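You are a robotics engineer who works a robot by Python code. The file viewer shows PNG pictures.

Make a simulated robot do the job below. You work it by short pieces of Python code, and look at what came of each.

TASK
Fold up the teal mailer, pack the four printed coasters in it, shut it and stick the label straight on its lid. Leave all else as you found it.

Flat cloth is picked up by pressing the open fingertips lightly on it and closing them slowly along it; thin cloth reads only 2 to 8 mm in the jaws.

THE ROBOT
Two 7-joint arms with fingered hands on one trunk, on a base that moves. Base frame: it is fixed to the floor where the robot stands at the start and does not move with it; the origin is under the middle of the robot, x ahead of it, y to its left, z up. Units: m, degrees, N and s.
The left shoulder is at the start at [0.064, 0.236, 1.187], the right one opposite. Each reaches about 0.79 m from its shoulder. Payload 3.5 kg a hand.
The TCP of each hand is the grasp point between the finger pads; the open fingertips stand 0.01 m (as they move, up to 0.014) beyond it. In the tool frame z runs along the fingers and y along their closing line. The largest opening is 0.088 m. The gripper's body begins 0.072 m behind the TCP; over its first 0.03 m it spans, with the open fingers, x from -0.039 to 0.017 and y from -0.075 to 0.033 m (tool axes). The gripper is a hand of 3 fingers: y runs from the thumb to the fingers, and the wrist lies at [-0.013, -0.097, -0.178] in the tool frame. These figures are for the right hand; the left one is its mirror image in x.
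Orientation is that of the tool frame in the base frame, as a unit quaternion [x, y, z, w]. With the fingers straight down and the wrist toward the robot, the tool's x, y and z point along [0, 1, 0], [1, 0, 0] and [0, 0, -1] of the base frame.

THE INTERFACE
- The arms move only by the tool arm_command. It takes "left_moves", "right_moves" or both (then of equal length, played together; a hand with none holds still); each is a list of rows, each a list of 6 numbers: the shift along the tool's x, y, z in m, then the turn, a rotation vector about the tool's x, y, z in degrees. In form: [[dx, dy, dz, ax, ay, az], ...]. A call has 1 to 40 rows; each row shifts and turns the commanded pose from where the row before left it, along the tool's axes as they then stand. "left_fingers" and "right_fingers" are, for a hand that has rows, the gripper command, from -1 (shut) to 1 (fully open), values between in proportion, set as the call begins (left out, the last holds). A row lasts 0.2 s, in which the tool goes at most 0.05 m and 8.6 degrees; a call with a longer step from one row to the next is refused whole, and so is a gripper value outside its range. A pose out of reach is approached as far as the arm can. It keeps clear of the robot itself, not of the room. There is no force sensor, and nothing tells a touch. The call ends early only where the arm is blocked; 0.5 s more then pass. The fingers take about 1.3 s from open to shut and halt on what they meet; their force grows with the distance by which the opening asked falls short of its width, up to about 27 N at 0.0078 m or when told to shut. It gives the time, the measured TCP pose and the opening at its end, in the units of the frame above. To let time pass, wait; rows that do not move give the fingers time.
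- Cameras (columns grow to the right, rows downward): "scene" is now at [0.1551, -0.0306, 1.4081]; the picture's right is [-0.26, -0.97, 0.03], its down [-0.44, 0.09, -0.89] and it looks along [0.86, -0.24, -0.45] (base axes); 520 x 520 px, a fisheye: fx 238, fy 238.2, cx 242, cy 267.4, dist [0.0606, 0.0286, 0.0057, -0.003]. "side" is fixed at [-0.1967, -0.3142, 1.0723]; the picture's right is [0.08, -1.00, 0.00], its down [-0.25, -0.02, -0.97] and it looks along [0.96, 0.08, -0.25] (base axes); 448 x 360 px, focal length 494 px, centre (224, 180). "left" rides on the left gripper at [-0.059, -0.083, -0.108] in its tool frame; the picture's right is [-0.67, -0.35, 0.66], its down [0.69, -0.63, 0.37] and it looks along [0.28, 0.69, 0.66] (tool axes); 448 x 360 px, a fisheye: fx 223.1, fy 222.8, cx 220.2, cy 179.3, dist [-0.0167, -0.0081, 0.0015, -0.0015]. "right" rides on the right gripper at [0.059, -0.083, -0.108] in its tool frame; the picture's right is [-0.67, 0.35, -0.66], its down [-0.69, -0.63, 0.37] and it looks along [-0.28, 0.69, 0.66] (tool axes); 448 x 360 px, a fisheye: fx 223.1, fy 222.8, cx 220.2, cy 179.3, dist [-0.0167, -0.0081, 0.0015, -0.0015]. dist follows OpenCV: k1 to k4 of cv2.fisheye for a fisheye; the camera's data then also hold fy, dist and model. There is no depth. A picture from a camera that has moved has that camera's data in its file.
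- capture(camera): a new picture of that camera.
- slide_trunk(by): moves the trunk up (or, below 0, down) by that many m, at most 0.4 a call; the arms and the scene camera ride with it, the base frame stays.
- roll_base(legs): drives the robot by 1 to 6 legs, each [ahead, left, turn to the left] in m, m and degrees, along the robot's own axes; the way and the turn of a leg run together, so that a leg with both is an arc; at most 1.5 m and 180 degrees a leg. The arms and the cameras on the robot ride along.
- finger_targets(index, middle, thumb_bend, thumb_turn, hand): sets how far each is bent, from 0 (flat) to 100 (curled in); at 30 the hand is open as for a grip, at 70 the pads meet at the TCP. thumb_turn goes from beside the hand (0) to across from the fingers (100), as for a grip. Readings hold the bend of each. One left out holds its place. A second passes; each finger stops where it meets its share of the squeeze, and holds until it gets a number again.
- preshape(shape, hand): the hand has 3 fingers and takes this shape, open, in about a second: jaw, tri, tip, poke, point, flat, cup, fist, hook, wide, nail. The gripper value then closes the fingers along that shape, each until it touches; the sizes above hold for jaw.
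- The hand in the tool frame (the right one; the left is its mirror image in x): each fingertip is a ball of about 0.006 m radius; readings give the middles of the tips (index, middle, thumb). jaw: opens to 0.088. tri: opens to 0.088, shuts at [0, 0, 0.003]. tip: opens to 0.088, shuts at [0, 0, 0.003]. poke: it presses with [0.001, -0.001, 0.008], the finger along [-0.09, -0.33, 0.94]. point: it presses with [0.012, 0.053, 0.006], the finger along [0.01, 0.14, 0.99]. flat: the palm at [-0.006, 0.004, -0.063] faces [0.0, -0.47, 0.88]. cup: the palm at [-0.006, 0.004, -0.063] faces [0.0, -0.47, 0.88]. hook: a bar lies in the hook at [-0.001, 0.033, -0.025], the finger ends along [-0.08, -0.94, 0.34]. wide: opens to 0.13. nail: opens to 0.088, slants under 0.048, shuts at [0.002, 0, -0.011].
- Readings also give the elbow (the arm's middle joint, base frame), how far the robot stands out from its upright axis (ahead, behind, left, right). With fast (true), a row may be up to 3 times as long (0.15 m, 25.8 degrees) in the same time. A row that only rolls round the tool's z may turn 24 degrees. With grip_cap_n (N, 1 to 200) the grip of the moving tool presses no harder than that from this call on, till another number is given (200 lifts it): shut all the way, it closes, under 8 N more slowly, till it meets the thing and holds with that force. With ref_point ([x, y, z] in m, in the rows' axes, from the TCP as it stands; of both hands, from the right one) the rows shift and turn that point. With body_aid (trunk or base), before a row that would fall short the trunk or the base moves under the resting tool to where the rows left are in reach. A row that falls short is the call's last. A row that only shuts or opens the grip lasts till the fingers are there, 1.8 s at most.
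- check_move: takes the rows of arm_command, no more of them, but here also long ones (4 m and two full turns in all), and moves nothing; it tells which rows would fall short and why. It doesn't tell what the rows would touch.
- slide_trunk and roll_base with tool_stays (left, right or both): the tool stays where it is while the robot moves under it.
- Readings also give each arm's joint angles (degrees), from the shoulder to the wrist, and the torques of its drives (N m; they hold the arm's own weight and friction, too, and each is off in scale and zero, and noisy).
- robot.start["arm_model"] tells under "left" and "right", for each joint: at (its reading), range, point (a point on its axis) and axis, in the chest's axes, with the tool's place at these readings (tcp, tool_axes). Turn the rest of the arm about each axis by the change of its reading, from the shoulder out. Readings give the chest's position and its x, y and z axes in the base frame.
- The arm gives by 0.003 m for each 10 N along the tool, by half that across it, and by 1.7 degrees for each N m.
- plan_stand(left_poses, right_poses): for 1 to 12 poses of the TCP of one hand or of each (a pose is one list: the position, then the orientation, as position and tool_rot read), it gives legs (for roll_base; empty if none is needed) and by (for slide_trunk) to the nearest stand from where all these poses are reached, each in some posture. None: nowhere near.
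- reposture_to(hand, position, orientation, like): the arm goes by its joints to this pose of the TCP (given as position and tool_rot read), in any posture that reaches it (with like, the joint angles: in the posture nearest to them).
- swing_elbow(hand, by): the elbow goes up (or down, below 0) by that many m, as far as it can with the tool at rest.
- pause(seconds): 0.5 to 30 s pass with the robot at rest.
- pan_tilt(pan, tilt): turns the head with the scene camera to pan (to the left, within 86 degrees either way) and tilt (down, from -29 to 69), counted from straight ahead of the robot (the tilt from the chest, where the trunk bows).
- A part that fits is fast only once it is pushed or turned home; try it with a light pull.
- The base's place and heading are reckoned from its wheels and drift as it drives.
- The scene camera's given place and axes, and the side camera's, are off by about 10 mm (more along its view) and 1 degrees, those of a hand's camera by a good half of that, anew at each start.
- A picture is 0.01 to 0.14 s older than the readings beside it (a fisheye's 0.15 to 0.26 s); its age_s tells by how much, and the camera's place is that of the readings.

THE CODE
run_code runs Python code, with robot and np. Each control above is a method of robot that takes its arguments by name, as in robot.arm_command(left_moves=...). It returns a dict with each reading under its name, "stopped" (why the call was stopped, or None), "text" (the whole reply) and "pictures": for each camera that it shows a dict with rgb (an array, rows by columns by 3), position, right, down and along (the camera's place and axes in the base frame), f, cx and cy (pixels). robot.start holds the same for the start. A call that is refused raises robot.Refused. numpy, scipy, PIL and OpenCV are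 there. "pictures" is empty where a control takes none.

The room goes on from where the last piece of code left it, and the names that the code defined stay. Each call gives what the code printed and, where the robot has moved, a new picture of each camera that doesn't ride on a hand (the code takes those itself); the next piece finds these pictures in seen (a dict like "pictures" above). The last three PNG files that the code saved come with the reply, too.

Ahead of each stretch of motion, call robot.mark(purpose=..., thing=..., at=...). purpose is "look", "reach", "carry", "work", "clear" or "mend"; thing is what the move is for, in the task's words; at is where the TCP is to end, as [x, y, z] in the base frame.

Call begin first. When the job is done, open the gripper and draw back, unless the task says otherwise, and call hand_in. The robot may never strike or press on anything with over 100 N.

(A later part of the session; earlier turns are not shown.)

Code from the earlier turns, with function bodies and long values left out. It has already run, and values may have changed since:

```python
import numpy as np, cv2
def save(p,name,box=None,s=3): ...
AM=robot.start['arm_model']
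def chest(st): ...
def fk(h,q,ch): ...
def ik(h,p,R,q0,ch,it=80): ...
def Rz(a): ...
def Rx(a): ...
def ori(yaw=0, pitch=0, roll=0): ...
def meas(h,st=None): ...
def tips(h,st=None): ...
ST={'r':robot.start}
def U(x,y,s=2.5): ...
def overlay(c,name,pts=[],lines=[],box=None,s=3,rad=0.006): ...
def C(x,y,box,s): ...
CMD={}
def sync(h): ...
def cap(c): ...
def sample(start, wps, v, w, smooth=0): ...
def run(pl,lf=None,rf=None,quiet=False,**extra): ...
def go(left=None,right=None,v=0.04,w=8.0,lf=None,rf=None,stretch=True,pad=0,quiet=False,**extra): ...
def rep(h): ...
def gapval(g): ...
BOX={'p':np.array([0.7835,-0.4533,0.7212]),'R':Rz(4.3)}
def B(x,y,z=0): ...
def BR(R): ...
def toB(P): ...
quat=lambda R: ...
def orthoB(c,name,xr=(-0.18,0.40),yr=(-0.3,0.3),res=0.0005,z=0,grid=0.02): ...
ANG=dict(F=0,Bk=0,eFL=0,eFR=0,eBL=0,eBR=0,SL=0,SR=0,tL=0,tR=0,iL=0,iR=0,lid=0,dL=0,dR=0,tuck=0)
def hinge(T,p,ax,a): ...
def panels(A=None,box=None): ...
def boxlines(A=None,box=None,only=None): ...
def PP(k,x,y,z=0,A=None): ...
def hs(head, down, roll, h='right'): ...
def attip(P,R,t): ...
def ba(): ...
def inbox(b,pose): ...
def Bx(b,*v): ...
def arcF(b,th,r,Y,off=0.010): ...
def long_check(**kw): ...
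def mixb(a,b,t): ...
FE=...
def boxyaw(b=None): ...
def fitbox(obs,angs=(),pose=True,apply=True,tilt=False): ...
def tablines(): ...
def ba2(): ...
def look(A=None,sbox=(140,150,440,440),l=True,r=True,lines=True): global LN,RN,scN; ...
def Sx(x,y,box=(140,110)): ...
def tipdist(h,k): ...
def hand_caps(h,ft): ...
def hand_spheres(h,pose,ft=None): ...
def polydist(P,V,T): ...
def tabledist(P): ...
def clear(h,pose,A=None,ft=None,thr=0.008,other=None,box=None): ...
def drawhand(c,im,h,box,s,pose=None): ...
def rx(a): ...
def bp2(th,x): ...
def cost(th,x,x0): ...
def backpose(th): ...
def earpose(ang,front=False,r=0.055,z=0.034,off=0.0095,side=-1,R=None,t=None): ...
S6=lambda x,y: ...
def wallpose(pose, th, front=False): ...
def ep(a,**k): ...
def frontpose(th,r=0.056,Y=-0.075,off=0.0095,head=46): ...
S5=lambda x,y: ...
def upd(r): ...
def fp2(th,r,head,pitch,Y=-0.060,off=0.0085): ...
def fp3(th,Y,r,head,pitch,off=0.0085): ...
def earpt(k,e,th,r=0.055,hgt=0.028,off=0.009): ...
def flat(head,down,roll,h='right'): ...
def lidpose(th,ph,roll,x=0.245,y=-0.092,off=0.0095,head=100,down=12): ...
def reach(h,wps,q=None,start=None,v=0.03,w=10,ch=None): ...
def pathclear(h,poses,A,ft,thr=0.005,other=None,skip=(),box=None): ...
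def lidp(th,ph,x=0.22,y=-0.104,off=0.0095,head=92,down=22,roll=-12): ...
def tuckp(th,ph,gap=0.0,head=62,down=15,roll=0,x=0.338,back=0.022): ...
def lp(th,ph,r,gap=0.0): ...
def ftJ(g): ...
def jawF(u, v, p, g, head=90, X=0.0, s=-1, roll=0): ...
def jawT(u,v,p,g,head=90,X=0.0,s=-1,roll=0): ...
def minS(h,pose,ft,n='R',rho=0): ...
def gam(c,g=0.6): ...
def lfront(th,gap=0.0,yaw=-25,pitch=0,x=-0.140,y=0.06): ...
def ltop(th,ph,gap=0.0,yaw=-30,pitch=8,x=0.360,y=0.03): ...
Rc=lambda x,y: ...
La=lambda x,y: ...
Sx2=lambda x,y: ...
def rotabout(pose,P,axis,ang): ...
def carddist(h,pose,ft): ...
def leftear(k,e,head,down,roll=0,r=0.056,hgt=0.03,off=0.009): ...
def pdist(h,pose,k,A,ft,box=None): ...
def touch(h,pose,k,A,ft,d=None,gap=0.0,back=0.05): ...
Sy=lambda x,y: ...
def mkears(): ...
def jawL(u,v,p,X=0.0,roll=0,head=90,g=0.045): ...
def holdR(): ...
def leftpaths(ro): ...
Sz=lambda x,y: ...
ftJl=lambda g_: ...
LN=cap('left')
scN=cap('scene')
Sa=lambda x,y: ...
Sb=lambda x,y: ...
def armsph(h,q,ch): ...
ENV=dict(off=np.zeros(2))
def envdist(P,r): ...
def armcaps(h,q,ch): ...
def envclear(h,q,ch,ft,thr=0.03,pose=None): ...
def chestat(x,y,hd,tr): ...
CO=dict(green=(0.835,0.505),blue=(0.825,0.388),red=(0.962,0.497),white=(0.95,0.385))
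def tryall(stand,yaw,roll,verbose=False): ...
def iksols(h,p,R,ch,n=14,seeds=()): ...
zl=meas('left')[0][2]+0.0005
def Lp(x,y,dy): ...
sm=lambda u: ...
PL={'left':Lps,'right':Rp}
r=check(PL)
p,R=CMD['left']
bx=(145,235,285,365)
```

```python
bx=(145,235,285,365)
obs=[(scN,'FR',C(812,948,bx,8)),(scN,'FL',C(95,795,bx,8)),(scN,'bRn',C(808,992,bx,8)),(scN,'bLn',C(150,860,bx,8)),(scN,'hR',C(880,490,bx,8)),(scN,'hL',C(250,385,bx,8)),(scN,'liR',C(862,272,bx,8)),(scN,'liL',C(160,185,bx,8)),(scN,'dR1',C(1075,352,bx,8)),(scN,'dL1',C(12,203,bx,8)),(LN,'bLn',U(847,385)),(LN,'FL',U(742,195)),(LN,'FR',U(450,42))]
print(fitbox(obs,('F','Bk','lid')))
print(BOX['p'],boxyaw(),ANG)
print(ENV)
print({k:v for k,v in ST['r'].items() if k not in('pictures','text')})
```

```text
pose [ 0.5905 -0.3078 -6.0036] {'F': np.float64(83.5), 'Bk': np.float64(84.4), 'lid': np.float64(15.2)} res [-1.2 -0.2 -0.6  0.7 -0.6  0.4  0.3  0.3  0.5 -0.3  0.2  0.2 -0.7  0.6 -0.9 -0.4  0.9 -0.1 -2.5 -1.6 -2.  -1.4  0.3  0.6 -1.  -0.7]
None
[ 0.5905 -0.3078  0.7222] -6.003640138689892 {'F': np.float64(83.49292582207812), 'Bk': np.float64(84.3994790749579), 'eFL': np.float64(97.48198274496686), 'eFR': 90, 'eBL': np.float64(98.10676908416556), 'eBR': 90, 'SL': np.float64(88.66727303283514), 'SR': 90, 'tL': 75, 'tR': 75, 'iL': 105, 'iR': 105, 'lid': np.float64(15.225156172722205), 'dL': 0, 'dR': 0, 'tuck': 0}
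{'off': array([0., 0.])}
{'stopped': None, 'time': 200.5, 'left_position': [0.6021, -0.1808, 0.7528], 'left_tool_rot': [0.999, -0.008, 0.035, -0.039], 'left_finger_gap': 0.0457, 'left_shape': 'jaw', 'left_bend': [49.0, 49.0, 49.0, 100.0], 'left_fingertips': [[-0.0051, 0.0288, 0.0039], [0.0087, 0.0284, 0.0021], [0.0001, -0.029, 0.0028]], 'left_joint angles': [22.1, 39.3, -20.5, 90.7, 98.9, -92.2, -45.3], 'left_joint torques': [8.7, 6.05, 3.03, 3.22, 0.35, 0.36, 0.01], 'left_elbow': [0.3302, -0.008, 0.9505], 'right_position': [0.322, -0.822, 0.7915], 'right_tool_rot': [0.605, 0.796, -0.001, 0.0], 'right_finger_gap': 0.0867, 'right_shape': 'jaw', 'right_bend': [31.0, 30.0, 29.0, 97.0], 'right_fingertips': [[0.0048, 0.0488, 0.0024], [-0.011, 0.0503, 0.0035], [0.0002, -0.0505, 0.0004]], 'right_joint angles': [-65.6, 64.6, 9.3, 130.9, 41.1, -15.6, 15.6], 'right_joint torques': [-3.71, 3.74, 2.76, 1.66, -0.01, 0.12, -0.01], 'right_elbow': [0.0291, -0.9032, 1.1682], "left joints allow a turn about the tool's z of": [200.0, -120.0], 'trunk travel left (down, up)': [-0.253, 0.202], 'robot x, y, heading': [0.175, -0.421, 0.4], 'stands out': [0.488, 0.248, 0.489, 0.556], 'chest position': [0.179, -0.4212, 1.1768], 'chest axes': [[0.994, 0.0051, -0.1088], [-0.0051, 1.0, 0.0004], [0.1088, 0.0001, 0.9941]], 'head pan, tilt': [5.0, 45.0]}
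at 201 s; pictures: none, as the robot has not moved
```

```python
ftG=np.array([[-.005,.051,0.002],[.009,.051,0.002],[0,-.051,0.001]])
rgL=np.array(AM['left']['range'])
def trip(c,yg=38,ro=-28,yp=-42,zg=0.738,xm=0.59):
    c=np.array(c)
    return [(np.r_[c,zg],ori(yg,0,ro)),(np.r_[c,zg+0.015],ori(yg,0,ro)),(np.array([0.75,max(c[1]-0.05,0.40),zg+0.02]),ori(yg-8,0,ro)),(np.array([0.655,0.36,zg+0.028]),ori(10,0,ro)),
            (np.array([xm+0.015,0.25,zg+0.04]),ori(-25,0,ro)),(np.array([xm,0.05,0.81]),ori(yp-5,0,ro)),(np.array([xm,-0.13,0.825]),ori(yp,0,ro)),(B(0,0.02,0.10),ori(yp,0,ro)),(B(0,0,0.012),ori(yp,0,ro))]
def simpath(wps,q,ch,ft,v=0.04,w=8,verbose=False,thr=0.04):
    f,T=sample(wps[0],wps[1:],v,w); n=int(np.ceil(T)); worst={}; mg=999; emax=0; Q=[]
    for i in range(n+1):
        p,R=f(T*i/n); q,e,a,pts=ik('left',p,R,q,ch,40); Q.append(q)
        m=np.minimum(q-rgL[:,0],rgL[:,1]-q); mg=min(mg,m.min()); emax=max(emax,e)
        cl=envclear('left',q,ch,ft,thr,(p,R))
        for k,d in cl.items(): worst[k]=min(worst.get(k,999),d)
        if verbose: print(i,p.round(3),q.round().astype(int),'el',pts[3].round(2),round(e,3),cl)
    return round(emax,3),round(mg),worst,np.array(Q)
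for st in [(0.24,0.05,-3,-0.13),(0.24,0.02,-3,-0.09),(0.24,0.0,-3,-0.06),(0.24,0.03,-10,-0.09),(0.25,0.0,-3,-0.11),(0.25,0.0,-3,0.0)]:
    ch=chestat(*st); print(st)
    for k in ('green','red','white'):
        w=trip(CO[k]); q0=ik('left',*w[0],[45,10,20,70,30,-90,0],ch,150)[0]
        e,mg,wo,Q=simpath(w,q0,ch,ftG); print('  ',k,e,mg,wo,Q[0].round().astype(int),Q[-1].round().astype(int))
```

```text
(0.24, 0.05, -3, -0.13)
   green 0.0 1 {'sill:wrist': 4, 'wall:f': 23, 'table:up': 3, 'wall:wr': 36, 'table:el': 4, 'card:f': 16} [ 43  11  55  95  42 -99  36] [ 69 -18 -57  65  45 -65  71]
   red 0.0 1 {'sill:wrist': 4, 'wall:f': 26, 'table:up': 3, 'table:el': 7, 'card:f': 16} [ 58  23  47  59  29 -75  33] [ 68 -18 -57  65  45 -65  71]
   white 0.0 1 {'card:fo': 14, 'sill:wrist': 4, 'table:up': 3, 'card:cam': 20, 'table:el': 2, 'card:f': 16} [ 54   7  41  79  21 -82  45] [ 69 -18 -57  65  45 -65  71]
(0.24, 0.02, -3, -0.09)
   green 0.0 6 {'sill:wrist': 4, 'wall:f': 23, 'wall:wr': 36, 'card:f': 16} [ 39  16  54  81  41 -86  28] [ 56 -17 -54  65  41 -63  61]
   red 0.0 6 {'sill:el': 19, 'wall:f': 26, 'sill:wrist': 4, 'card:f': 16} [ 59  31  45  35  29 -57  22] [ 56 -17 -54  65  41 -63  61]
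   white 0.0 6 {'card:fo': 23, 'sill:wrist': 4, 'card:cam': 20, 'card:f': 16} [ 52  12  41  65  21 -69  38] [ 56 -17 -54  65  41 -63  61]
(0.24, 0.0, -3, -0.06)
   green 0.0 6 {'sill:wrist': 4, 'wall:f': 23, 'wall:wr': 36, 'card:f': 16} [ 37  19  53  69  41 -75  22] [ 48 -16 -51  64  39 -59  52]
   red 0.025 14 {'sill:el': -65, 'wall:f': 26, 'sill:up': -64, 'wall:el': -17, 'wall:up': -29, 'card:f': 16, 'sill:fo': -55} [ 58  43 -20  17  82 -35  21] [ 62  -9 -69  64  47 -50  69]
   white 0.0 6 {'card:fo': 28, 'sill:wrist': 4, 'card:cam': 20, 'card:f': 16} [ 51  16  41  51  21 -58  33] [ 48 -16 -52  64  39 -59  53]
(0.24, 0.03, -10, -0.09)
   green 0.0 4 {'sill:wrist': 4, 'wall:f': 23, 'wall:wr': 36, 'table:el': 38, 'card:f': 16} [ 33  17  61  87  45 -89  30] [ 52 -12 -50  72  38 -66  65]
   red 0.0 4 {'sill:wrist': 4, 'wall:f': 26, 'table:el': 37, 'card:f': 16} [ 49  31  52  49  32 -66  25] [ 52 -12 -50  72  37 -66  65]
   white 0.0 4 {'card:fo': 17, 'sill:wrist': 4, 'card:cam': 20, 'table:up': 36, 'table:el': 32, 'card:f': 16} [ 46  13  47  74  24 -74  39] [ 52 -12 -51  72  38 -66  65]
(0.25, 0.0, -3, -0.11)
   green 0.0 3 {'sill:wrist': 4, 'wall:f': 23, 'table:up': 22, 'wall:wr': 36, 'table:el': 26, 'card:f': 16} [ 40  18  57  84  45 -92  30] [ 55 -12 -56  78  42 -71  68]
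   red 0.0 3 {'sill:wrist': 4, 'wall:f': 26, 'table:up': 22, 'table:el': 24, 'card:f': 16} [ 57  31  48  44  32 -66  24] [ 55 -12 -56  78  42 -71  68]
   white 0.0 3 {'card:fo': 12, 'sill:wrist': 4, 'card:cam': 20, 'table:up': 22, 'table:el': 19, 'card:f': 16} [ 52  12  44  72  25 -77  38] [ 55 -12 -56  78  42 -71  68]
(0.25, 0.0, -3, 0.0)
   green 0.0 1 {'sill:el': 19, 'wall:f': 23, 'sill:wrist': 4, 'wall:wr': 36, 'card:f': 16} [ 34  22  48  50  41 -57  11] [ 44 -22 -49  43  39 -41  36]
   red 0.203 0 {'sill:el': -65, 'wall:f': 26, 'wall:wr': -36, 'card:f': 16, 'table:wr': 34, 'card:fo': -40, 'card:wr': -39} [ 52  43 -57  19 106 -17  23] [ 68 -23  93   7 -50 -32  -9]
   white 0.005 7 {'sill:el': -62, 'card:cam': 20, 'sill:up': -62, 'wall:up': -21, 'card:f': 16, 'sill:fo': -54} [ 56  30 -21  11  66 -23  29] [ 56 -16 -72  43  50 -33  53]
at 201 s; pictures: none, as the robot has not moved
```

```python
STD=(0.235,0.03,-8,-0.09)
def relmove(pose,a,b):
    R=Rz(b[2]-a[2]); return (R@(pose[0]-np.r_[a[:2],0])+np.r_[b[:2],0], R@pose[1])
cur=ST['r']['robot x, y, heading']
ready=(np.array([0.605,0.235,0.825]),ori(-28,0,-25))
rd0=relmove(ready,STD,cur); print(rd0[0])
p,R=CMD['left']
W0=[CMD['left'],(p+[-0.002,0,0.06],R),(p+[-0.04,0.01,0.075],ori(-62,-2,-10)),rd0]
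e,mg,wo,Q=simpath(W0,ST['r']['left_joint angles'],chest(ST['r']),ftG,verbose=True)
f,T=sample(W0[0],W0[1:],0.04,8)
for i in range(int(T)+2): print(clear('left',f(i),None,None,0.015),end=' ')
q=Q[-1]
for tr in (-0.03,-0.06,-0.09):
    q,e,a,pts=ik('left',*rd0,q,chestat(*cur,tr),60); print(tr,q.round(),pts[3].round(2))
for t in np.linspace(0,1,6):
    s=np.array(cur)*(1-t)+np.array(STD[:3])*t; ch=chestat(*s,-0.09); print(s.round(2),envclear('left',q,ch,ftG,0.07),clear('left',fk('left',q,ch)[:2],None,ftG,0.03))
qr=q
w=trip(CO['green'])[::-1]
e,mg,wo,Q=simpath([ready]+w[5:],qr,chestat(*STD),ftG,verbose=True)
e,mg,wo,Q=simpath(w[::-1],Q[-1],chestat(*STD),ftG,verbose=True)
```

```text
[ 0.5111 -0.1641  0.825 ]
0 [ 0.602 -0.181  0.753] [ 23  39 -21  91  98 -92 -45] el [ 0.33 -0.01  0.95] 0.0 {}
1 [ 0.601 -0.181  0.791] [ 24  43 -21  96 102 -95 -38] el [0.34 0.01 0.97] 0.0 {}
2 [ 0.597 -0.18   0.815] [ 24  46 -20 100 105 -96 -32] el [0.34 0.02 0.98] 0.0 {}
3 [ 0.588 -0.178  0.818] [ 22  47 -19 102 105 -93 -26] el [0.33 0.03 0.98] 0.0 {}
4 [ 0.579 -0.176  0.821] [ 20  48 -18 104 105 -91 -20] el [0.32 0.03 0.98] 0.0 {}
5 [ 0.571 -0.173  0.825] [ 18  50 -17 106 105 -89 -13] el [0.31 0.04 0.98] 0.0 {}
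6 [ 0.562 -0.171  0.828] [ 16  51 -16 108 104 -86  -7] el [0.3  0.05 0.99] 0.0 {}
7 [ 0.553 -0.17   0.828] [ 12  51 -14 110 102 -83  -2] el [0.28 0.05 0.98] 0.0 {}
8 [ 0.545 -0.169  0.827] [  8  52 -12 113  99 -79   2] el [0.26 0.05 0.98] 0.0 {}
9 [ 0.536 -0.168  0.827] [  4  51 -10 115  96 -75   8] el [0.24 0.05 0.98] 0.0 {}
10 [ 0.528 -0.166  0.826] [ -1  51  -7 118  93 -72  13] el [0.22 0.05 0.98] 0.0 {}
11 [ 0.52  -0.165  0.826] [ -5  50  -5 120  89 -69  19] el [0.2  0.05 0.98] 0.0 {}
12 [ 0.511 -0.164  0.825] [ -9  48  -4 123  84 -67  25] el [0.18 0.04 0.97] 0.0 {}
{'eFL:f': 6, 'eFL:palm': 10, 'eBL:f': 3, 'eBL:palm': 13, 'SL:f': 15, 'SL:palm': 10, 'tL:f': 8, 'tL:palm': 4, 'iL:f': 8, 'iL:palm': 4} {'eFL:f': 8, 'eBL:f': 5, 'tL:f': 12, 'iL:f': 11} {} {} {} {} {} {} {} {} {} {} {} -0.03 [ -9.  52.   0. 129.  87. -68.  31.] [0.18 0.06 0.96]
-0.06 [-10.  56.   6. 135.  90. -69.  36.] [0.19 0.07 0.95]
-0.09 [-11.  61.  12. 139.  94. -69.  40.] [0.2  0.09 0.94]
[ 0.18 -0.42  0.4 ] {} {'eFL:f': 22, 'SL:f': 19, 'tL:f': 19, 'iL:f': 19}
[ 0.19 -0.33 -1.28] {} {}
[ 0.2  -0.24 -2.96] {} {}
[ 0.21 -0.15 -4.64] {'sill:up': 39} {}
[ 0.22 -0.06 -6.32] {'sill:up': -21} {}
[ 0.24  0.03 -8.  ] {'card:f': 65, 'sill:up': -57, 'wall:up': 30} {}
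0 [0.605 0.235 0.825] [-11  61  12 139  94 -69  40] el [0.33 0.53 0.94] 0.0 {'sill:up': -57, 'wall:up': 30}
1 [0.615 0.261 0.813] [-15  57  15 137  90 -67  41] el [0.31 0.52 0.93] 0.0 {'sill:up': -53, 'wall:up': 37}
2 [0.626 0.287 0.8  ] [-18  54  18 135  86 -66  42] el [0.29 0.52 0.92] 0.0 {'card:f': 35, 'sill:up': -47}
3 [0.636 0.314 0.788] [-20  50  19 132  82 -64  44] el [0.28 0.51 0.91] 0.0 {'card:f': 22, 'sill:up': -38}
4 [0.647 0.34  0.776] [-20  47  21 129  78 -63  47] el [0.27 0.5  0.9 ] 0.0 {'card:f': 27, 'sill:up': -29}
5 [0.661 0.366 0.765] [-19  45  22 126  74 -62  51] el [0.27 0.49 0.89] 0.0 {'sill:up': -20}
6 [0.689 0.394 0.763] [-15  45  22 120  71 -63  54] el [0.28 0.49 0.89] 0.0 {'sill:up': -18}
7 [0.718 0.423 0.761] [-11  46  23 114  69 -64  58] el [0.31 0.49 0.88] 0.0 {'sill:up': -15}
8 [0.746 0.451 0.758] [ -6  46  22 108  66 -65  61] el [0.33 0.49 0.88] 0.0 {'sill:up': -12}
9 [0.779 0.472 0.756] [  1  47  21 100  64 -65  62] el [0.36 0.49 0.87] 0.0 {'sill:up': -11}
10 [0.814 0.492 0.754] [  8  48  19  92  63 -64  62] el [0.4  0.48 0.88] 0.0 {'sill:up': -10, 'wall:wr': 36}
11 [0.835 0.505 0.738] [ 12  47  18  84  60 -61  59] el [0.42 0.47 0.87] 0.0 {'sill:up': -6, 'wall:f': 23}
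0 [0.835 0.505 0.738] [ 12  47  18  84  60 -61  59] el [0.42 0.47 0.87] 0.0 {'sill:up': -6, 'wall:f': 23}
1 [0.814 0.493 0.754] [  8  48  19  91  63 -64  62] el [0.4  0.48 0.88] 0.0 {'sill:up': -10, 'wall:wr': 36}
2 [0.781 0.473 0.756] [  1  47  21 100  64 -65  62] el [0.36 0.49 0.87] 0.0 {'sill:up': -11}
3 [0.748 0.453 0.758] [ -5  46  22 108  66 -65  62] el [0.33 0.49 0.88] 0.0 {'sill:up': -12}
4 [0.72  0.425 0.761] [-10  46  23 114  69 -64  58] el [0.31 0.49 0.88] 0.0 {'sill:up': -15}
5 [0.692 0.397 0.763] [-15  45  22 120  71 -63  55] el [0.29 0.49 0.89] 0.0 {'sill:up': -17}
6 [0.665 0.37  0.765] [-19  45  22 125  73 -63  51] el [0.27 0.49 0.89] 0.0 {'sill:up': -20}
7 [0.648 0.344 0.768] [-20  46  20 128  77 -62  46] el [0.26 0.49 0.9 ] 0.0 {'card:f': 30, 'sill:up': -25}
8 [0.637 0.32  0.77 ] [-20  48  18 129  82 -62  41] el [0.27 0.5  0.91] 0.0 {'card:f': 16, 'sill:up': -31}
9 [0.625 0.295 0.773] [-19  50  16 131  86 -63  36] el [0.28 0.51 0.91] 0.0 {'card:f': 21, 'sill:up': -36}
10 [0.614 0.27  0.776] [-17  52  13 132  89 -64  33] el [0.29 0.51 0.91] 0.0 {'card:f': 32, 'sill:up': -40}
11 [0.605 0.243 0.779] [-13  54   8 133  91 -65  31] el [0.31 0.51 0.91] 0.0 {'sill:up': -41}
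12 [0.602 0.205 0.785] [ -7  55   1 136  88 -67  37] el [0.34 0.51 0.9 ] 0.0 {'sill:up': -36}
13 [0.599 0.167 0.791] [  1  54  -6 138  85 -71  43] el [0.37 0.5  0.89] 0.0 {'sill:up': -27}
14 [0.596 0.128 0.798] [ 10  52 -14 138  83 -74  48] el [0.41 0.48 0.88] 0.0 {'sill:up': -14}
15 [0.593 0.09  0.804] [ 19  49 -22 138  82 -78  53] el [0.45 0.46 0.87] 0.0 {'sill:up': 1}
16 [0.59  0.051 0.81 ] [ 27  45 -29 136  81 -82  56] el [0.48 0.43 0.86] 0.0 {'sill:up': 19}
17 [0.59  0.012 0.813] [ 32  39 -34 134  76 -86  64] el [0.5  0.4  0.85] 0.0 {}
18 [ 0.59  -0.027  0.816] [ 37  32 -39 131  71 -89  70] el [0.52 0.36 0.84] 0.0 {}
19 [ 0.59  -0.066  0.82 ] [ 41  26 -43 127  67 -91  75] el [0.53 0.32 0.84] 0.0 {}
20 [ 0.59  -0.105  0.823] [ 45  20 -46 122  64 -93  79] el [0.54 0.28 0.84] 0.0 {}
21 [ 0.59  -0.144  0.825] [ 49  14 -48 116  60 -93  81] el [0.55 0.24 0.84] 0.0 {}
22 [ 0.591 -0.183  0.824] [ 52   8 -50 109  57 -91  81] el [0.55 0.21 0.85] 0.0 {}
23 [ 0.591 -0.222  0.823] [ 56   3 -51 100  55 -88  80] el [0.56 0.18 0.86] 0.0 {}
24 [ 0.592 -0.261  0.823] [ 60  -3 -52  91  53 -83  79] el [0.56 0.14 0.88] 0.0 {}
25 [ 0.592 -0.291  0.81 ] [ 63  -7 -53  82  50 -77  77] el [0.55 0.12 0.89] 0.0 {}
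26 [ 0.591 -0.299  0.772] [ 62  -8 -57  76  46 -69  75] el [0.55 0.12 0.88] 0.0 {}
27 [ 0.59  -0.308  0.734] [ 61  -9 -60  69  43 -60  71] el [0.54 0.11 0.88] 0.0 {}
at 201 s; pictures: none, as the robot has not moved
```

```python
print([k for k in r.keys()], r.get('text'))
ch=chestat(*STD)
w=trip(CO['green'])
for q0 in ([33,17,61,87,45,-89,30],[28,27,50,87,50,-80,40]):
    q0=ik('left',*w[0],q0,ch,5)[0]
    e,mg,wo,Q=simpath(w,q0,ch,ftG,verbose=True); print(e,mg,wo)
    e,mg,wo,Q2=simpath(w[::-1],Q[-1],ch,ftG); print(e,mg,wo,Q2[-1].round())
```

```text
['stopped', 'text', 'every row is in reach', 'left fingertips at the last pose, as now bent (base frame)', 'right fingertips at the last pose, as now bent (base frame)', 'pictures'] every row is in reach
left fingertips at the last pose, as now bent (base frame): [[0.596, -0.192, 0.746], [0.61, -0.194, 0.748], [0.601, -0.177, 0.748]]
right fingertips at the last pose, as now bent (base frame): [[0.366, -0.803, 0.788], [0.371, -0.816, 0.787], [0.271, -0.834, 0.789]]
0 [0.835 0.505 0.738] [ 35  17  58  85  43 -88  30] el [0.5  0.33 0.82] 0.0 {'sill:wrist': 37, 'wall:f': 23}
1 [0.814 0.493 0.754] [ 33  14  59  93  48 -95  32] el [0.49 0.32 0.81] 0.0 {'sill:wrist': 21, 'wall:wr': 36}
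2 [0.781 0.473 0.756] [  30   10   60  101   53 -102   33] el [0.47 0.31 0.8 ] 0.0 {'sill:wrist': 19}
3 [0.748 0.453 0.758] [  26    7   60  109   60 -108   34] el [0.44 0.3  0.79] 0.0 {'sill:wrist': 17}
4 [0.72  0.425 0.761] [  22    4   58  116   67 -113   35] el [0.42 0.29 0.78] 0.0 {'sill:wrist': 15}
5 [0.692 0.397 0.763] [  17    2   56  121   74 -118   36] el [0.39 0.28 0.78] 0.0 {'sill:wrist': 13}
6 [0.665 0.37  0.765] [  12    0   53  127   81 -121   37] el [0.36 0.28 0.77] 0.0 {'sill:wrist': 10}
7 [0.648 0.344 0.768] [   8    1   49  129   87 -123   38] el [0.34 0.28 0.77] 0.0 {'card:f': 30, 'sill:wrist': 8}
8 [0.637 0.32  0.77 ] [   5    3   44  131   92 -124   38] el [0.33 0.29 0.77] 0.0 {'card:f': 16, 'sill:wrist': 5}
9 [0.625 0.295 0.773] [   3    5   39  132   97 -125   38] el [0.32 0.31 0.78] 0.0 {'card:f': 21, 'sill:wrist': 4}
10 [0.614 0.27  0.776] [   1    8   34  133  101 -125   37] el [0.32 0.32 0.78] 0.0 {'card:f': 32, 'sill:wrist': 8}
11 [0.605 0.243 0.779] [   0   11   28  134  103 -124   37] el [0.32 0.33 0.78] 0.0 {'sill:wrist': 18}
12 [0.602 0.205 0.785] [   1   11   21  137  100 -124   40] el [0.32 0.33 0.78] 0.0 {}
13 [0.599 0.167 0.791] [   4   12   13  138   97 -123   43] el [0.34 0.33 0.78] 0.0 {}
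14 [0.596 0.128 0.798] [   7   12    5  138   94 -122   47] el [0.36 0.32 0.78] 0.0 {}
15 [0.593 0.09  0.804] [  11   13   -2  137   91 -122   50] el [0.38 0.32 0.78] 0.0 {}
16 [0.59  0.051 0.81 ] [  16   12   -9  135   89 -121   53] el [0.4  0.3  0.78] 0.0 {}
17 [0.59  0.012 0.813] [  19    9  -16  133   81 -120   56] el [0.42 0.28 0.78] 0.0 {}
18 [ 0.59  -0.027  0.816] [  23    5  -22  130   74 -118   59] el [0.43 0.26 0.78] 0.0 {}
19 [ 0.59  -0.066  0.82 ] [  26    2  -27  126   67 -115   61] el [0.44 0.23 0.79] 0.0 {}
20 [ 0.59  -0.105  0.823] [  30   -1  -31  121   61 -112   64] el [0.45 0.21 0.79] 0.0 {}
21 [ 0.59  -0.144  0.825] [  34   -4  -34  115   56 -108   65] el [0.46 0.18 0.8 ] 0.0 {}
22 [ 0.591 -0.183  0.824] [  38   -7  -37  108   52 -103   66] el [0.47 0.16 0.81] 0.0 {}
23 [ 0.591 -0.222  0.823] [ 44 -10 -39 100  48 -97  67] el [0.49 0.14 0.83] 0.0 {}
24 [ 0.592 -0.261  0.823] [ 49 -13 -41  91  46 -91  68] el [0.5  0.12 0.85] 0.0 {}
25 [ 0.592 -0.291  0.81 ] [ 54 -14 -43  82  44 -84  67] el [0.51 0.1  0.86] 0.0 {}
26 [ 0.591 -0.299  0.772] [ 54 -14 -47  76  41 -74  65] el [0.51 0.11 0.86] 0.0 {}
27 [ 0.59  -0.308  0.734] [ 54 -14 -51  68  39 -64  63] el [0.51 0.1  0.86] 0.0 {}
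0.0 6 {'sill:wrist': 4, 'wall:f': 23, 'wall:wr': 36, 'card:f': 16}
0.0 6 {'sill:up': -53, 'wall:up': 38, 'card:f': 16, 'wall:wr': 36, 'wall:f': 23} [ 11.  50.  14.  84.  61. -58.  61.]
0 [0.835 0.505 0.738] [ 27  23  46  85  50 -82  39] el [0.47 0.37 0.82] 0.0 {'sill:wrist': 37, 'wall:f': 23}
1 [0.814 0.493 0.754] [ 24  22  47  92  54 -88  42] el [0.45 0.37 0.81] 0.0 {'sill:wrist': 21, 'wall:wr': 36}
2 [0.781 0.473 0.756] [ 19  19  47 101  59 -93  42] el [0.42 0.36 0.8 ] 0.0 {'sill:wrist': 19}
3 [0.748 0.453 0.758] [ 14  16  47 109  64 -97  43] el [0.39 0.35 0.79] 0.0 {'sill:wrist': 17}
4 [0.72  0.425 0.761] [  10   14   45  115   70 -100   42] el [0.37 0.35 0.79] 0.0 {'sill:wrist': 15}
5 [0.692 0.397 0.763] [   5   13   43  121   75 -102   42] el [0.34 0.35 0.78] 0.0 {'sill:wrist': 13}
6 [0.665 0.37  0.765] [   0   12   41  126   80 -103   41] el [0.31 0.34 0.79] 0.0 {'sill:wrist': 10}
7 [0.648 0.344 0.768] [  -2   12   38  129   85 -105   39] el [0.3  0.35 0.79] 0.0 {'card:f': 30, 'sill:wrist': 8}
8 [0.637 0.32  0.77 ] [  -4   14   35  130   89 -106   37] el [0.3  0.36 0.79] 0.0 {'card:f': 16, 'sill:wrist': 5}
9 [0.625 0.295 0.773] [  -5   17   31  132   93 -107   36] el [0.29 0.37 0.8 ] 0.0 {'card:f': 21, 'sill:wrist': 4}
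10 [0.614 0.27  0.776] [  -5   19   27  133   97 -108   35] el [0.3  0.38 0.8 ] 0.0 {'card:f': 32, 'sill:wrist': 8}
11 [0.605 0.243 0.779] [  -4   21   22  134   99 -109   35] el [0.3  0.39 0.8 ] 0.0 {'sill:wrist': 18}
12 [0.602 0.205 0.785] [  -2   22   16  136   96 -109   38] el [0.32 0.38 0.8 ] 0.0 {}
13 [0.599 0.167 0.791] [   2   22    8  138   94 -109   42] el [0.34 0.38 0.8 ] 0.0 {}
14 [0.596 0.128 0.798] [   7   22    1  138   91 -110   46] el [0.36 0.37 0.79] 0.0 {}
15 [0.593 0.09  0.804] [  12   22   -7  137   89 -111   50] el [0.39 0.36 0.79] 0.0 {}
16 [0.59  0.051 0.81 ] [  18   20  -14  135   87 -111   53] el [0.42 0.34 0.79] 0.0 {}
17 [0.59  0.012 0.813] [  22   17  -20  133   80 -111   58] el [0.44 0.31 0.79] 0.0 {}
18 [ 0.59  -0.027  0.816] [  26   13  -25  130   74 -111   62] el [0.45 0.29 0.79] 0.0 {}
19 [ 0.59  -0.066  0.82 ] [  29    8  -30  126   68 -110   65] el [0.46 0.26 0.79] 0.0 {}
20 [ 0.59  -0.105  0.823] [  33    4  -34  122   62 -108   67] el [0.47 0.23 0.8 ] 0.0 {}
21 [ 0.59  -0.144  0.825] [  37    0  -37  116   57 -105   69] el [0.48 0.2  0.81] 0.0 {}
22 [ 0.591 -0.183  0.824] [  41   -3  -40  108   53 -101   70] el [0.49 0.18 0.82] 0.0 {}
23 [ 0.591 -0.222  0.823] [ 46  -7 -42 100  50 -96  70] el [0.5  0.15 0.83] 0.0 {}
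24 [ 0.592 -0.261  0.823] [ 52 -11 -43  91  48 -90  70] el [0.51 0.12 0.85] 0.0 {}
25 [ 0.592 -0.291  0.81 ] [ 56 -13 -45  82  45 -83  70] el [0.52 0.11 0.87] 0.0 {}
26 [ 0.591 -0.299  0.772] [ 55 -12 -49  76  42 -73  67] el [0.52 0.11 0.86] 0.0 {}
27 [ 0.59  -0.308  0.734] [ 56 -13 -53  68  40 -64  65] el [0.51 0.11 0.86] 0.0 {}
0.0 6 {'sill:wrist': 4, 'wall:f': 23, 'wall:wr': 36, 'card:f': 16}
0.0 6 {'sill:up': -59, 'wall:up': 28, 'card:f': 16, 'wall:el': 32, 'wall:f': 23} [ 11.  53.  12.  84.  62. -56.  63.]
at 201 s; pictures: none, as the robot has not moved
```

```python
ready=(np.array([0.60,0.17,0.79]),ori(-28,0,-25))
qready=ik('left',*ready,[4,13,15,137,97,-121,42],ch,10)[0]; print(qready.round(),fk('left',qready,ch)[2][3])
rd0=relmove((ready[0]+[0,0,0.09],ready[1]),STD,cur); print(rd0[0])
ch0=chest(ST['r'])
q=qready
for tr in (-0.06,-0.03,0): q,e,a,pts=ik('left',ready[0]+[0,0,tr+0.09],ready[1],q,chestat(*STD[:3],tr),3); print(q.round(),e,pts[3].round(3))
qlike=q
p,R=CMD['left']; up=(p+[-0.004,0,0.08],R)
qa=ik('left',*up,ST['r']['left_joint angles'],ch0,30)[0]
for t in np.linspace(0,1,9):
    q=qa*(1-t)+qlike*t; P=fk('left',q,ch0); print(P[0].round(3),P[2][3].round(2),clear('left',P[:2],None,None,0.03))
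for t in np.linspace(0,1,6):
    s=np.array(cur)*(1-t)+np.array(STD[:3])*t; c_=chestat(*s,0); print(s.round(2),envclear('left',qlike,c_,ftG,0.07),clear('left',fk('left',qlike,c_)[:2],None,ftG,0.03))
```

```text
[   1.   11.   12.  141.   88. -120.   44.] [0.3231 0.3242 0.7795]
[ 0.5156 -0.2292  0.88  ]
[   1.   12.   10.  139.   87. -118.   44.] 2.953841843147958e-05 [0.322 0.329 0.813]
[   1.   13.    9.  137.   86. -116.   43.] 2.5698503542276493e-05 [0.32  0.333 0.846]
[   0.   13.    8.  134.   85. -115.   42.] 2.231016027029322e-05 [0.318 0.336 0.879]
[ 0.598 -0.181  0.833] [0.34 0.02 0.98] {'tL:f': 30, 'iL:f': 30}
[ 0.584 -0.201  0.836] [0.33 0.01 0.96] {}
[ 0.572 -0.216  0.84 ] [ 0.32 -0.    0.95] {}
[ 0.561 -0.228  0.846] [ 0.3  -0.02  0.93] {}
[ 0.551 -0.236  0.853] [ 0.29 -0.03  0.92] {}
[ 0.541 -0.24   0.86 ] [ 0.27 -0.05  0.9 ] {}
[ 0.533 -0.241  0.868] [ 0.25 -0.07  0.89] {}
[ 0.524 -0.237  0.874] [ 0.23 -0.09  0.89] {}
[ 0.516 -0.23   0.88 ] [ 0.21 -0.11  0.88] {}
[ 0.18 -0.42  0.4 ] {} {}
[ 0.19 -0.33 -1.28] {} {}
[ 0.2  -0.24 -2.96] {} {}
[ 0.21 -0.15 -4.64] {} {}
[ 0.22 -0.06 -6.32] {} {}
[ 0.24  0.03 -8.  ] {'sill:up': 67} {}
at 201 s; pictures: none, as the robot has not moved
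```

```python
ready=(np.array([0.61,0.17,0.79]),ori(-28,0,-25))
rd0=relmove((ready[0]+[0,0,0.09],ready[1]),STD,cur)
robot.mark(purpose='clear',thing='teal mailer',at=rd0[0].tolist())
go(left=[up],v=0.04,lf=1.0)
r=upd(robot.reposture_to(hand='left',position=rd0[0].tolist(),orientation=quat(rd0[1]),like=[float(x) for x in qlike])); sync('left'); rep('left'); print(r['stopped'],r['left_elbow'],r['stands out'])
SC_A=cap('scene')
if r['stopped'] is None and r['left_elbow'][1]<-0.06:
    robot.mark(purpose='reach',thing='printed coasters',at=ready[0].tolist())
    d=Rz(-cur[2])@np.array([STD[0]-cur[0],STD[1]-cur[1],0]); dth=STD[2]-cur[2]
    # the leg is an arc: its chord is turned by half the turn
    a=np.radians(dth); k=(a/2)/np.sin(a/2); d2=Rz(-dth/2)@d*k
    print(d,d2)
```

```text
left t=201.6 p [ 0.5968 -0.1783  0.8317] err mm [-1.2  2.7 -1.5] rot [-0.3  0.   0.2] gap 0.0821 bend [31.0, 30.0, 34.0, 98.0] q [25, 48, -20, 103, 108, -96, -33]
left t=203.2 p [ 0.5246 -0.2274  0.8812] err mm [0. 0. 0.] rot [0. 0. 0.] gap 0.0856 bend [31.0, 30.0, 26.0, 97.0] q [1, 16, 8, 132, 86, -113, 42]
None [0.2203, -0.0938, 0.8848] [0.421, 0.248, 0.384, 0.556]
[0.0631 0.4506 0.    ] [0.03   0.4544 0.    ]
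at 203 s; pictures: scene, side
```

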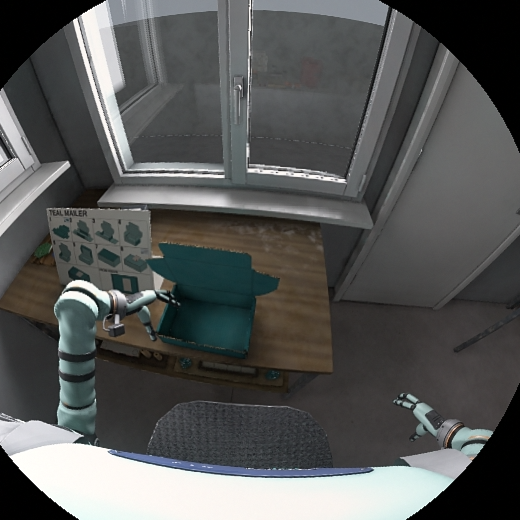

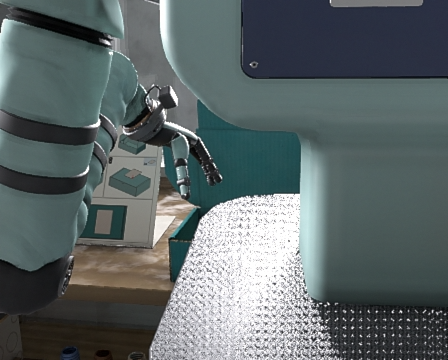

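```python
r=upd(robot.roll_base(legs=[[float(d2[0]),float(d2[1]),float(dth)]])); print(r['stopped'],r['robot x, y, heading'],r['left_elbow'],r['left_position'])
if r['stopped'] is None:
    r=upd(robot.pan_tilt(pan=30,tilt=42))
    SC_B=cap('scene')
    r=upd(robot.slide_trunk(by=-0.09)); print(r['stopped'],r['chest position'],r['left_elbow'],r['left_position'],r['right_position'],r['stands out'])
sync('left'); sync('right')
SC_C=cap('scene'); L_C=cap('left')
save(gam(SC_B,0.7),'a.png',None,2.2); save(gam(SC_C,0.7),'b.png',None,2.2); save(gam(L_C,0.7),'c.png',None,2.5)
```

```text
None [0.2332, 0.041, -7.9] [0.3253, 0.3565, 0.8835] [0.6085, 0.179, 0.8809]
STOPPED: the arm was blocked; the commanded pose is now the measured one
the arm was blocked; the commanded pose is now the measured one [0.2446, 0.0366, 1.1467] [0.3399, 0.4391, 0.8915] [0.6066, 0.1792, 0.8461] [0.3196, -0.3773, 0.7572] [0.42, 0.251, 0.483, 0.554]
at 209 s; pictures: scene, side, a.png, b.png, c.png
```

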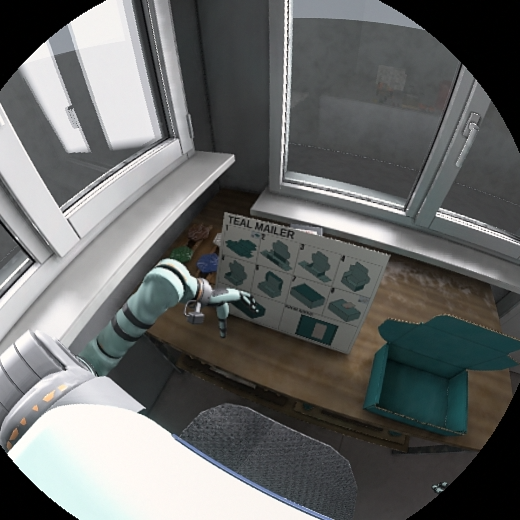

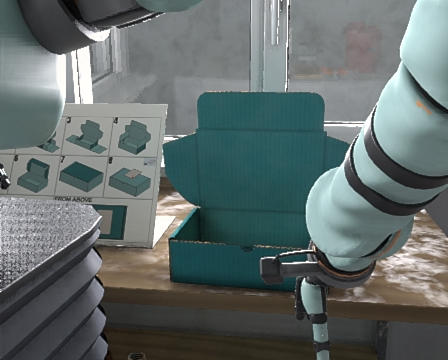

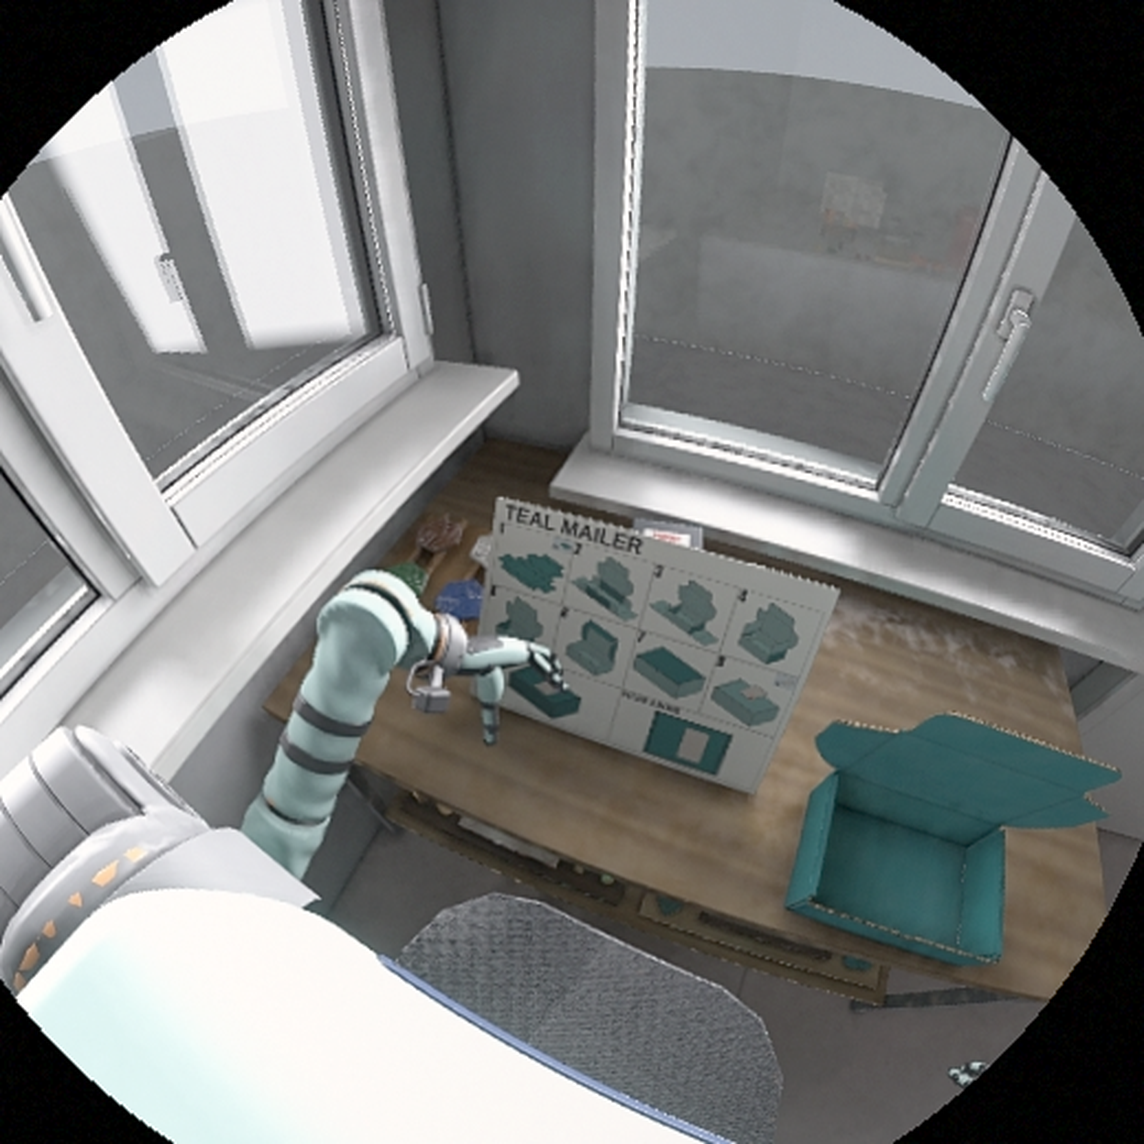

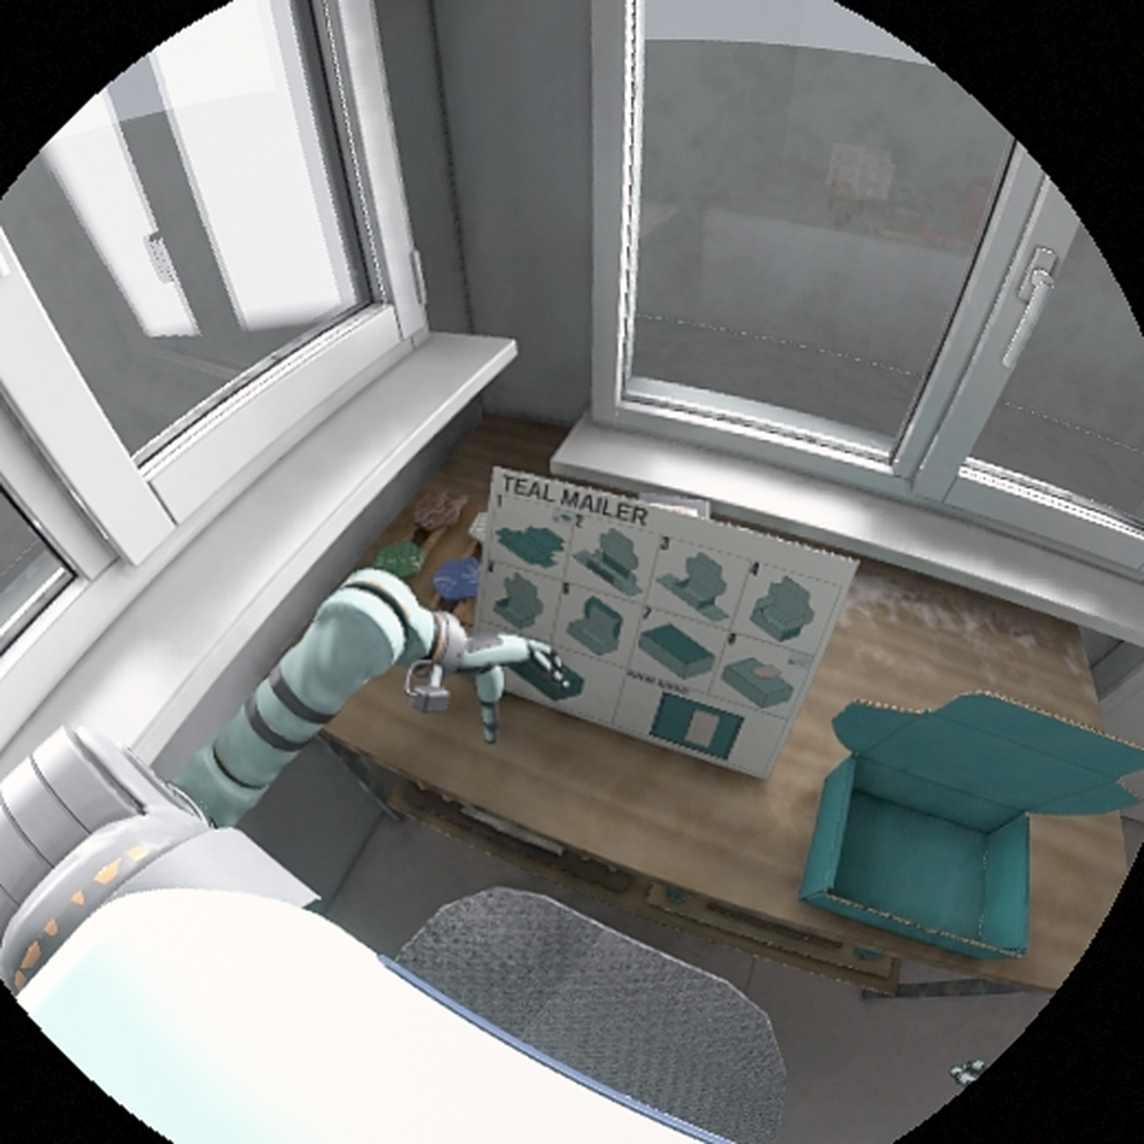

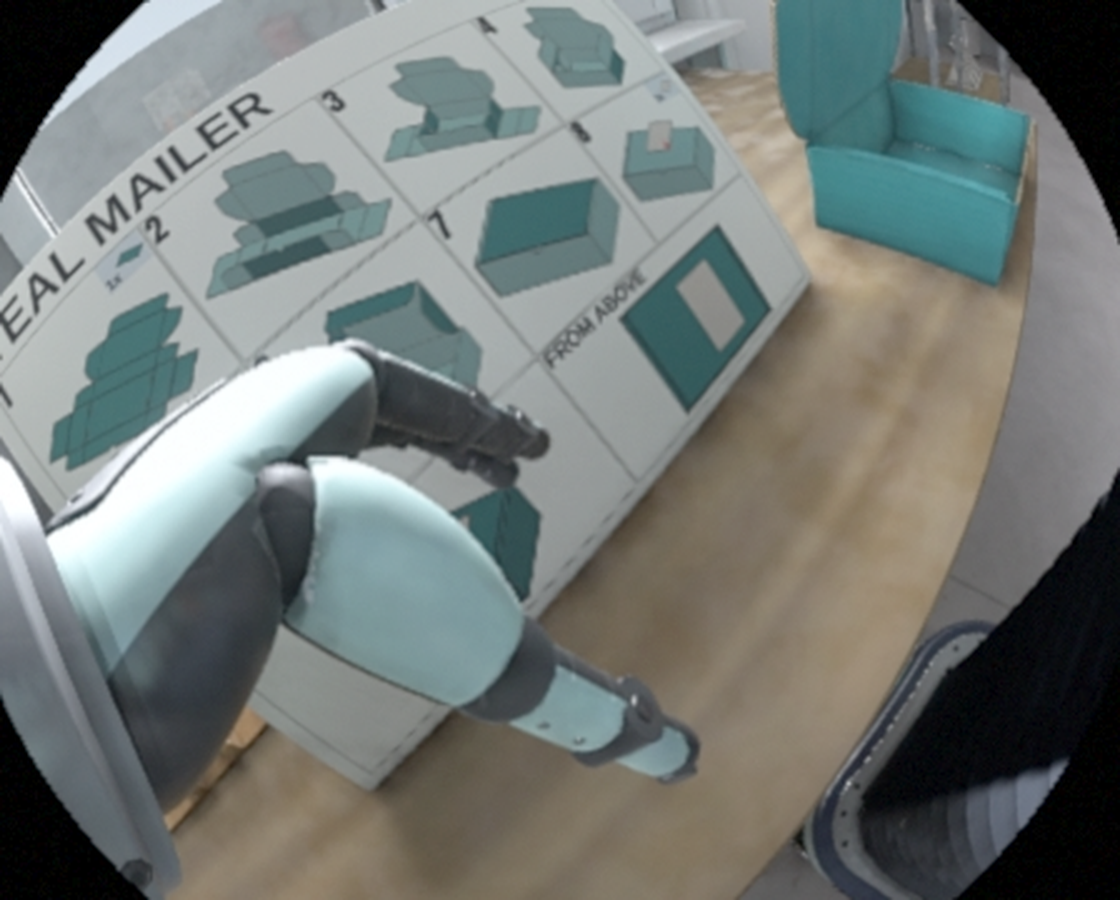

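```python
r=ST['r']; print(r['text'][:1800])
ch=chest(r); q=r['left_joint angles']
print(envclear('left',q,ch,r['left_fingertips'],0.08))
print(fk('left',q,ch)[2].round(3))
```

```text
time: 208.6
left_position: [0.6066, 0.1792, 0.8461]
left_tool_rot: [0.835, 0.506, -0.189, 0.103]
left_finger_gap: 0.0856
left_shape: jaw
left_bend: [31.0, 30.0, 26.0, 97.0]
left_fingertips: [[-0.0042, 0.0477, 0.0029], [0.0095, 0.0498, 0.0036], [0.0006, -0.0504, 0.0004]]
left_joint angles: [0.8, 34.8, -1.5, 133.8, 81.9, -92.4, 46.2]
left_joint torques: [4.24, 7.15, 1.84, 3.29, 0.13, 0.6, -0.01]
left_elbow: [0.3399, 0.4391, 0.8915]
right_position: [0.3196, -0.3773, 0.7572]
right_tool_rot: [0.662, 0.75, -0.003, -0.002]
right_finger_gap: 0.0867
right_shape: jaw
right_bend: [31.0, 30.0, 29.0, 97.0]
right_fingertips: [[0.0048, 0.0488, 0.0024], [-0.011, 0.0503, 0.0035], [0.0002, -0.0505, 0.0004]]
right_joint angles: [-65.9, 63.6, 9.5, 131.0, 39.6, -14.4, 15.2]
right_joint torques: [-4.02, 2.98, 2.43, 1.78, -0.09, 0.13, -0.06]
right_elbow: [0.0222, -0.4169, 1.1403]
trunk travel left (down, up): [-0.226, 0.229]
robot x, y, heading: [0.2331, 0.0407, -7.9]
stands out: [0.42, 0.251, 0.483, 0.554]
chest position: [0.2446, 0.0366, 1.1467]
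chest axes: [[0.9806, -0.137, -0.1401], [0.1386, 0.9904, 0.0015], [0.1385, -0.0209, 0.9901]]
head pan, tilt: [30.0, 42.0]
stopped: the arm was blocked; the commanded pose is now the measured one
{'card:f': 74, 'sill:up': -11}
[[0.306 0.205 1.142]
 [0.315 0.272 1.142]
 [0.314 0.324 1.069]
 [0.337 0.441 0.893]
 [0.422 0.403 0.915]
 [0.562 0.302 1.005]
 [0.582 0.271 0.965]]
at 209 s; pictures: none, as the robot has not moved
```

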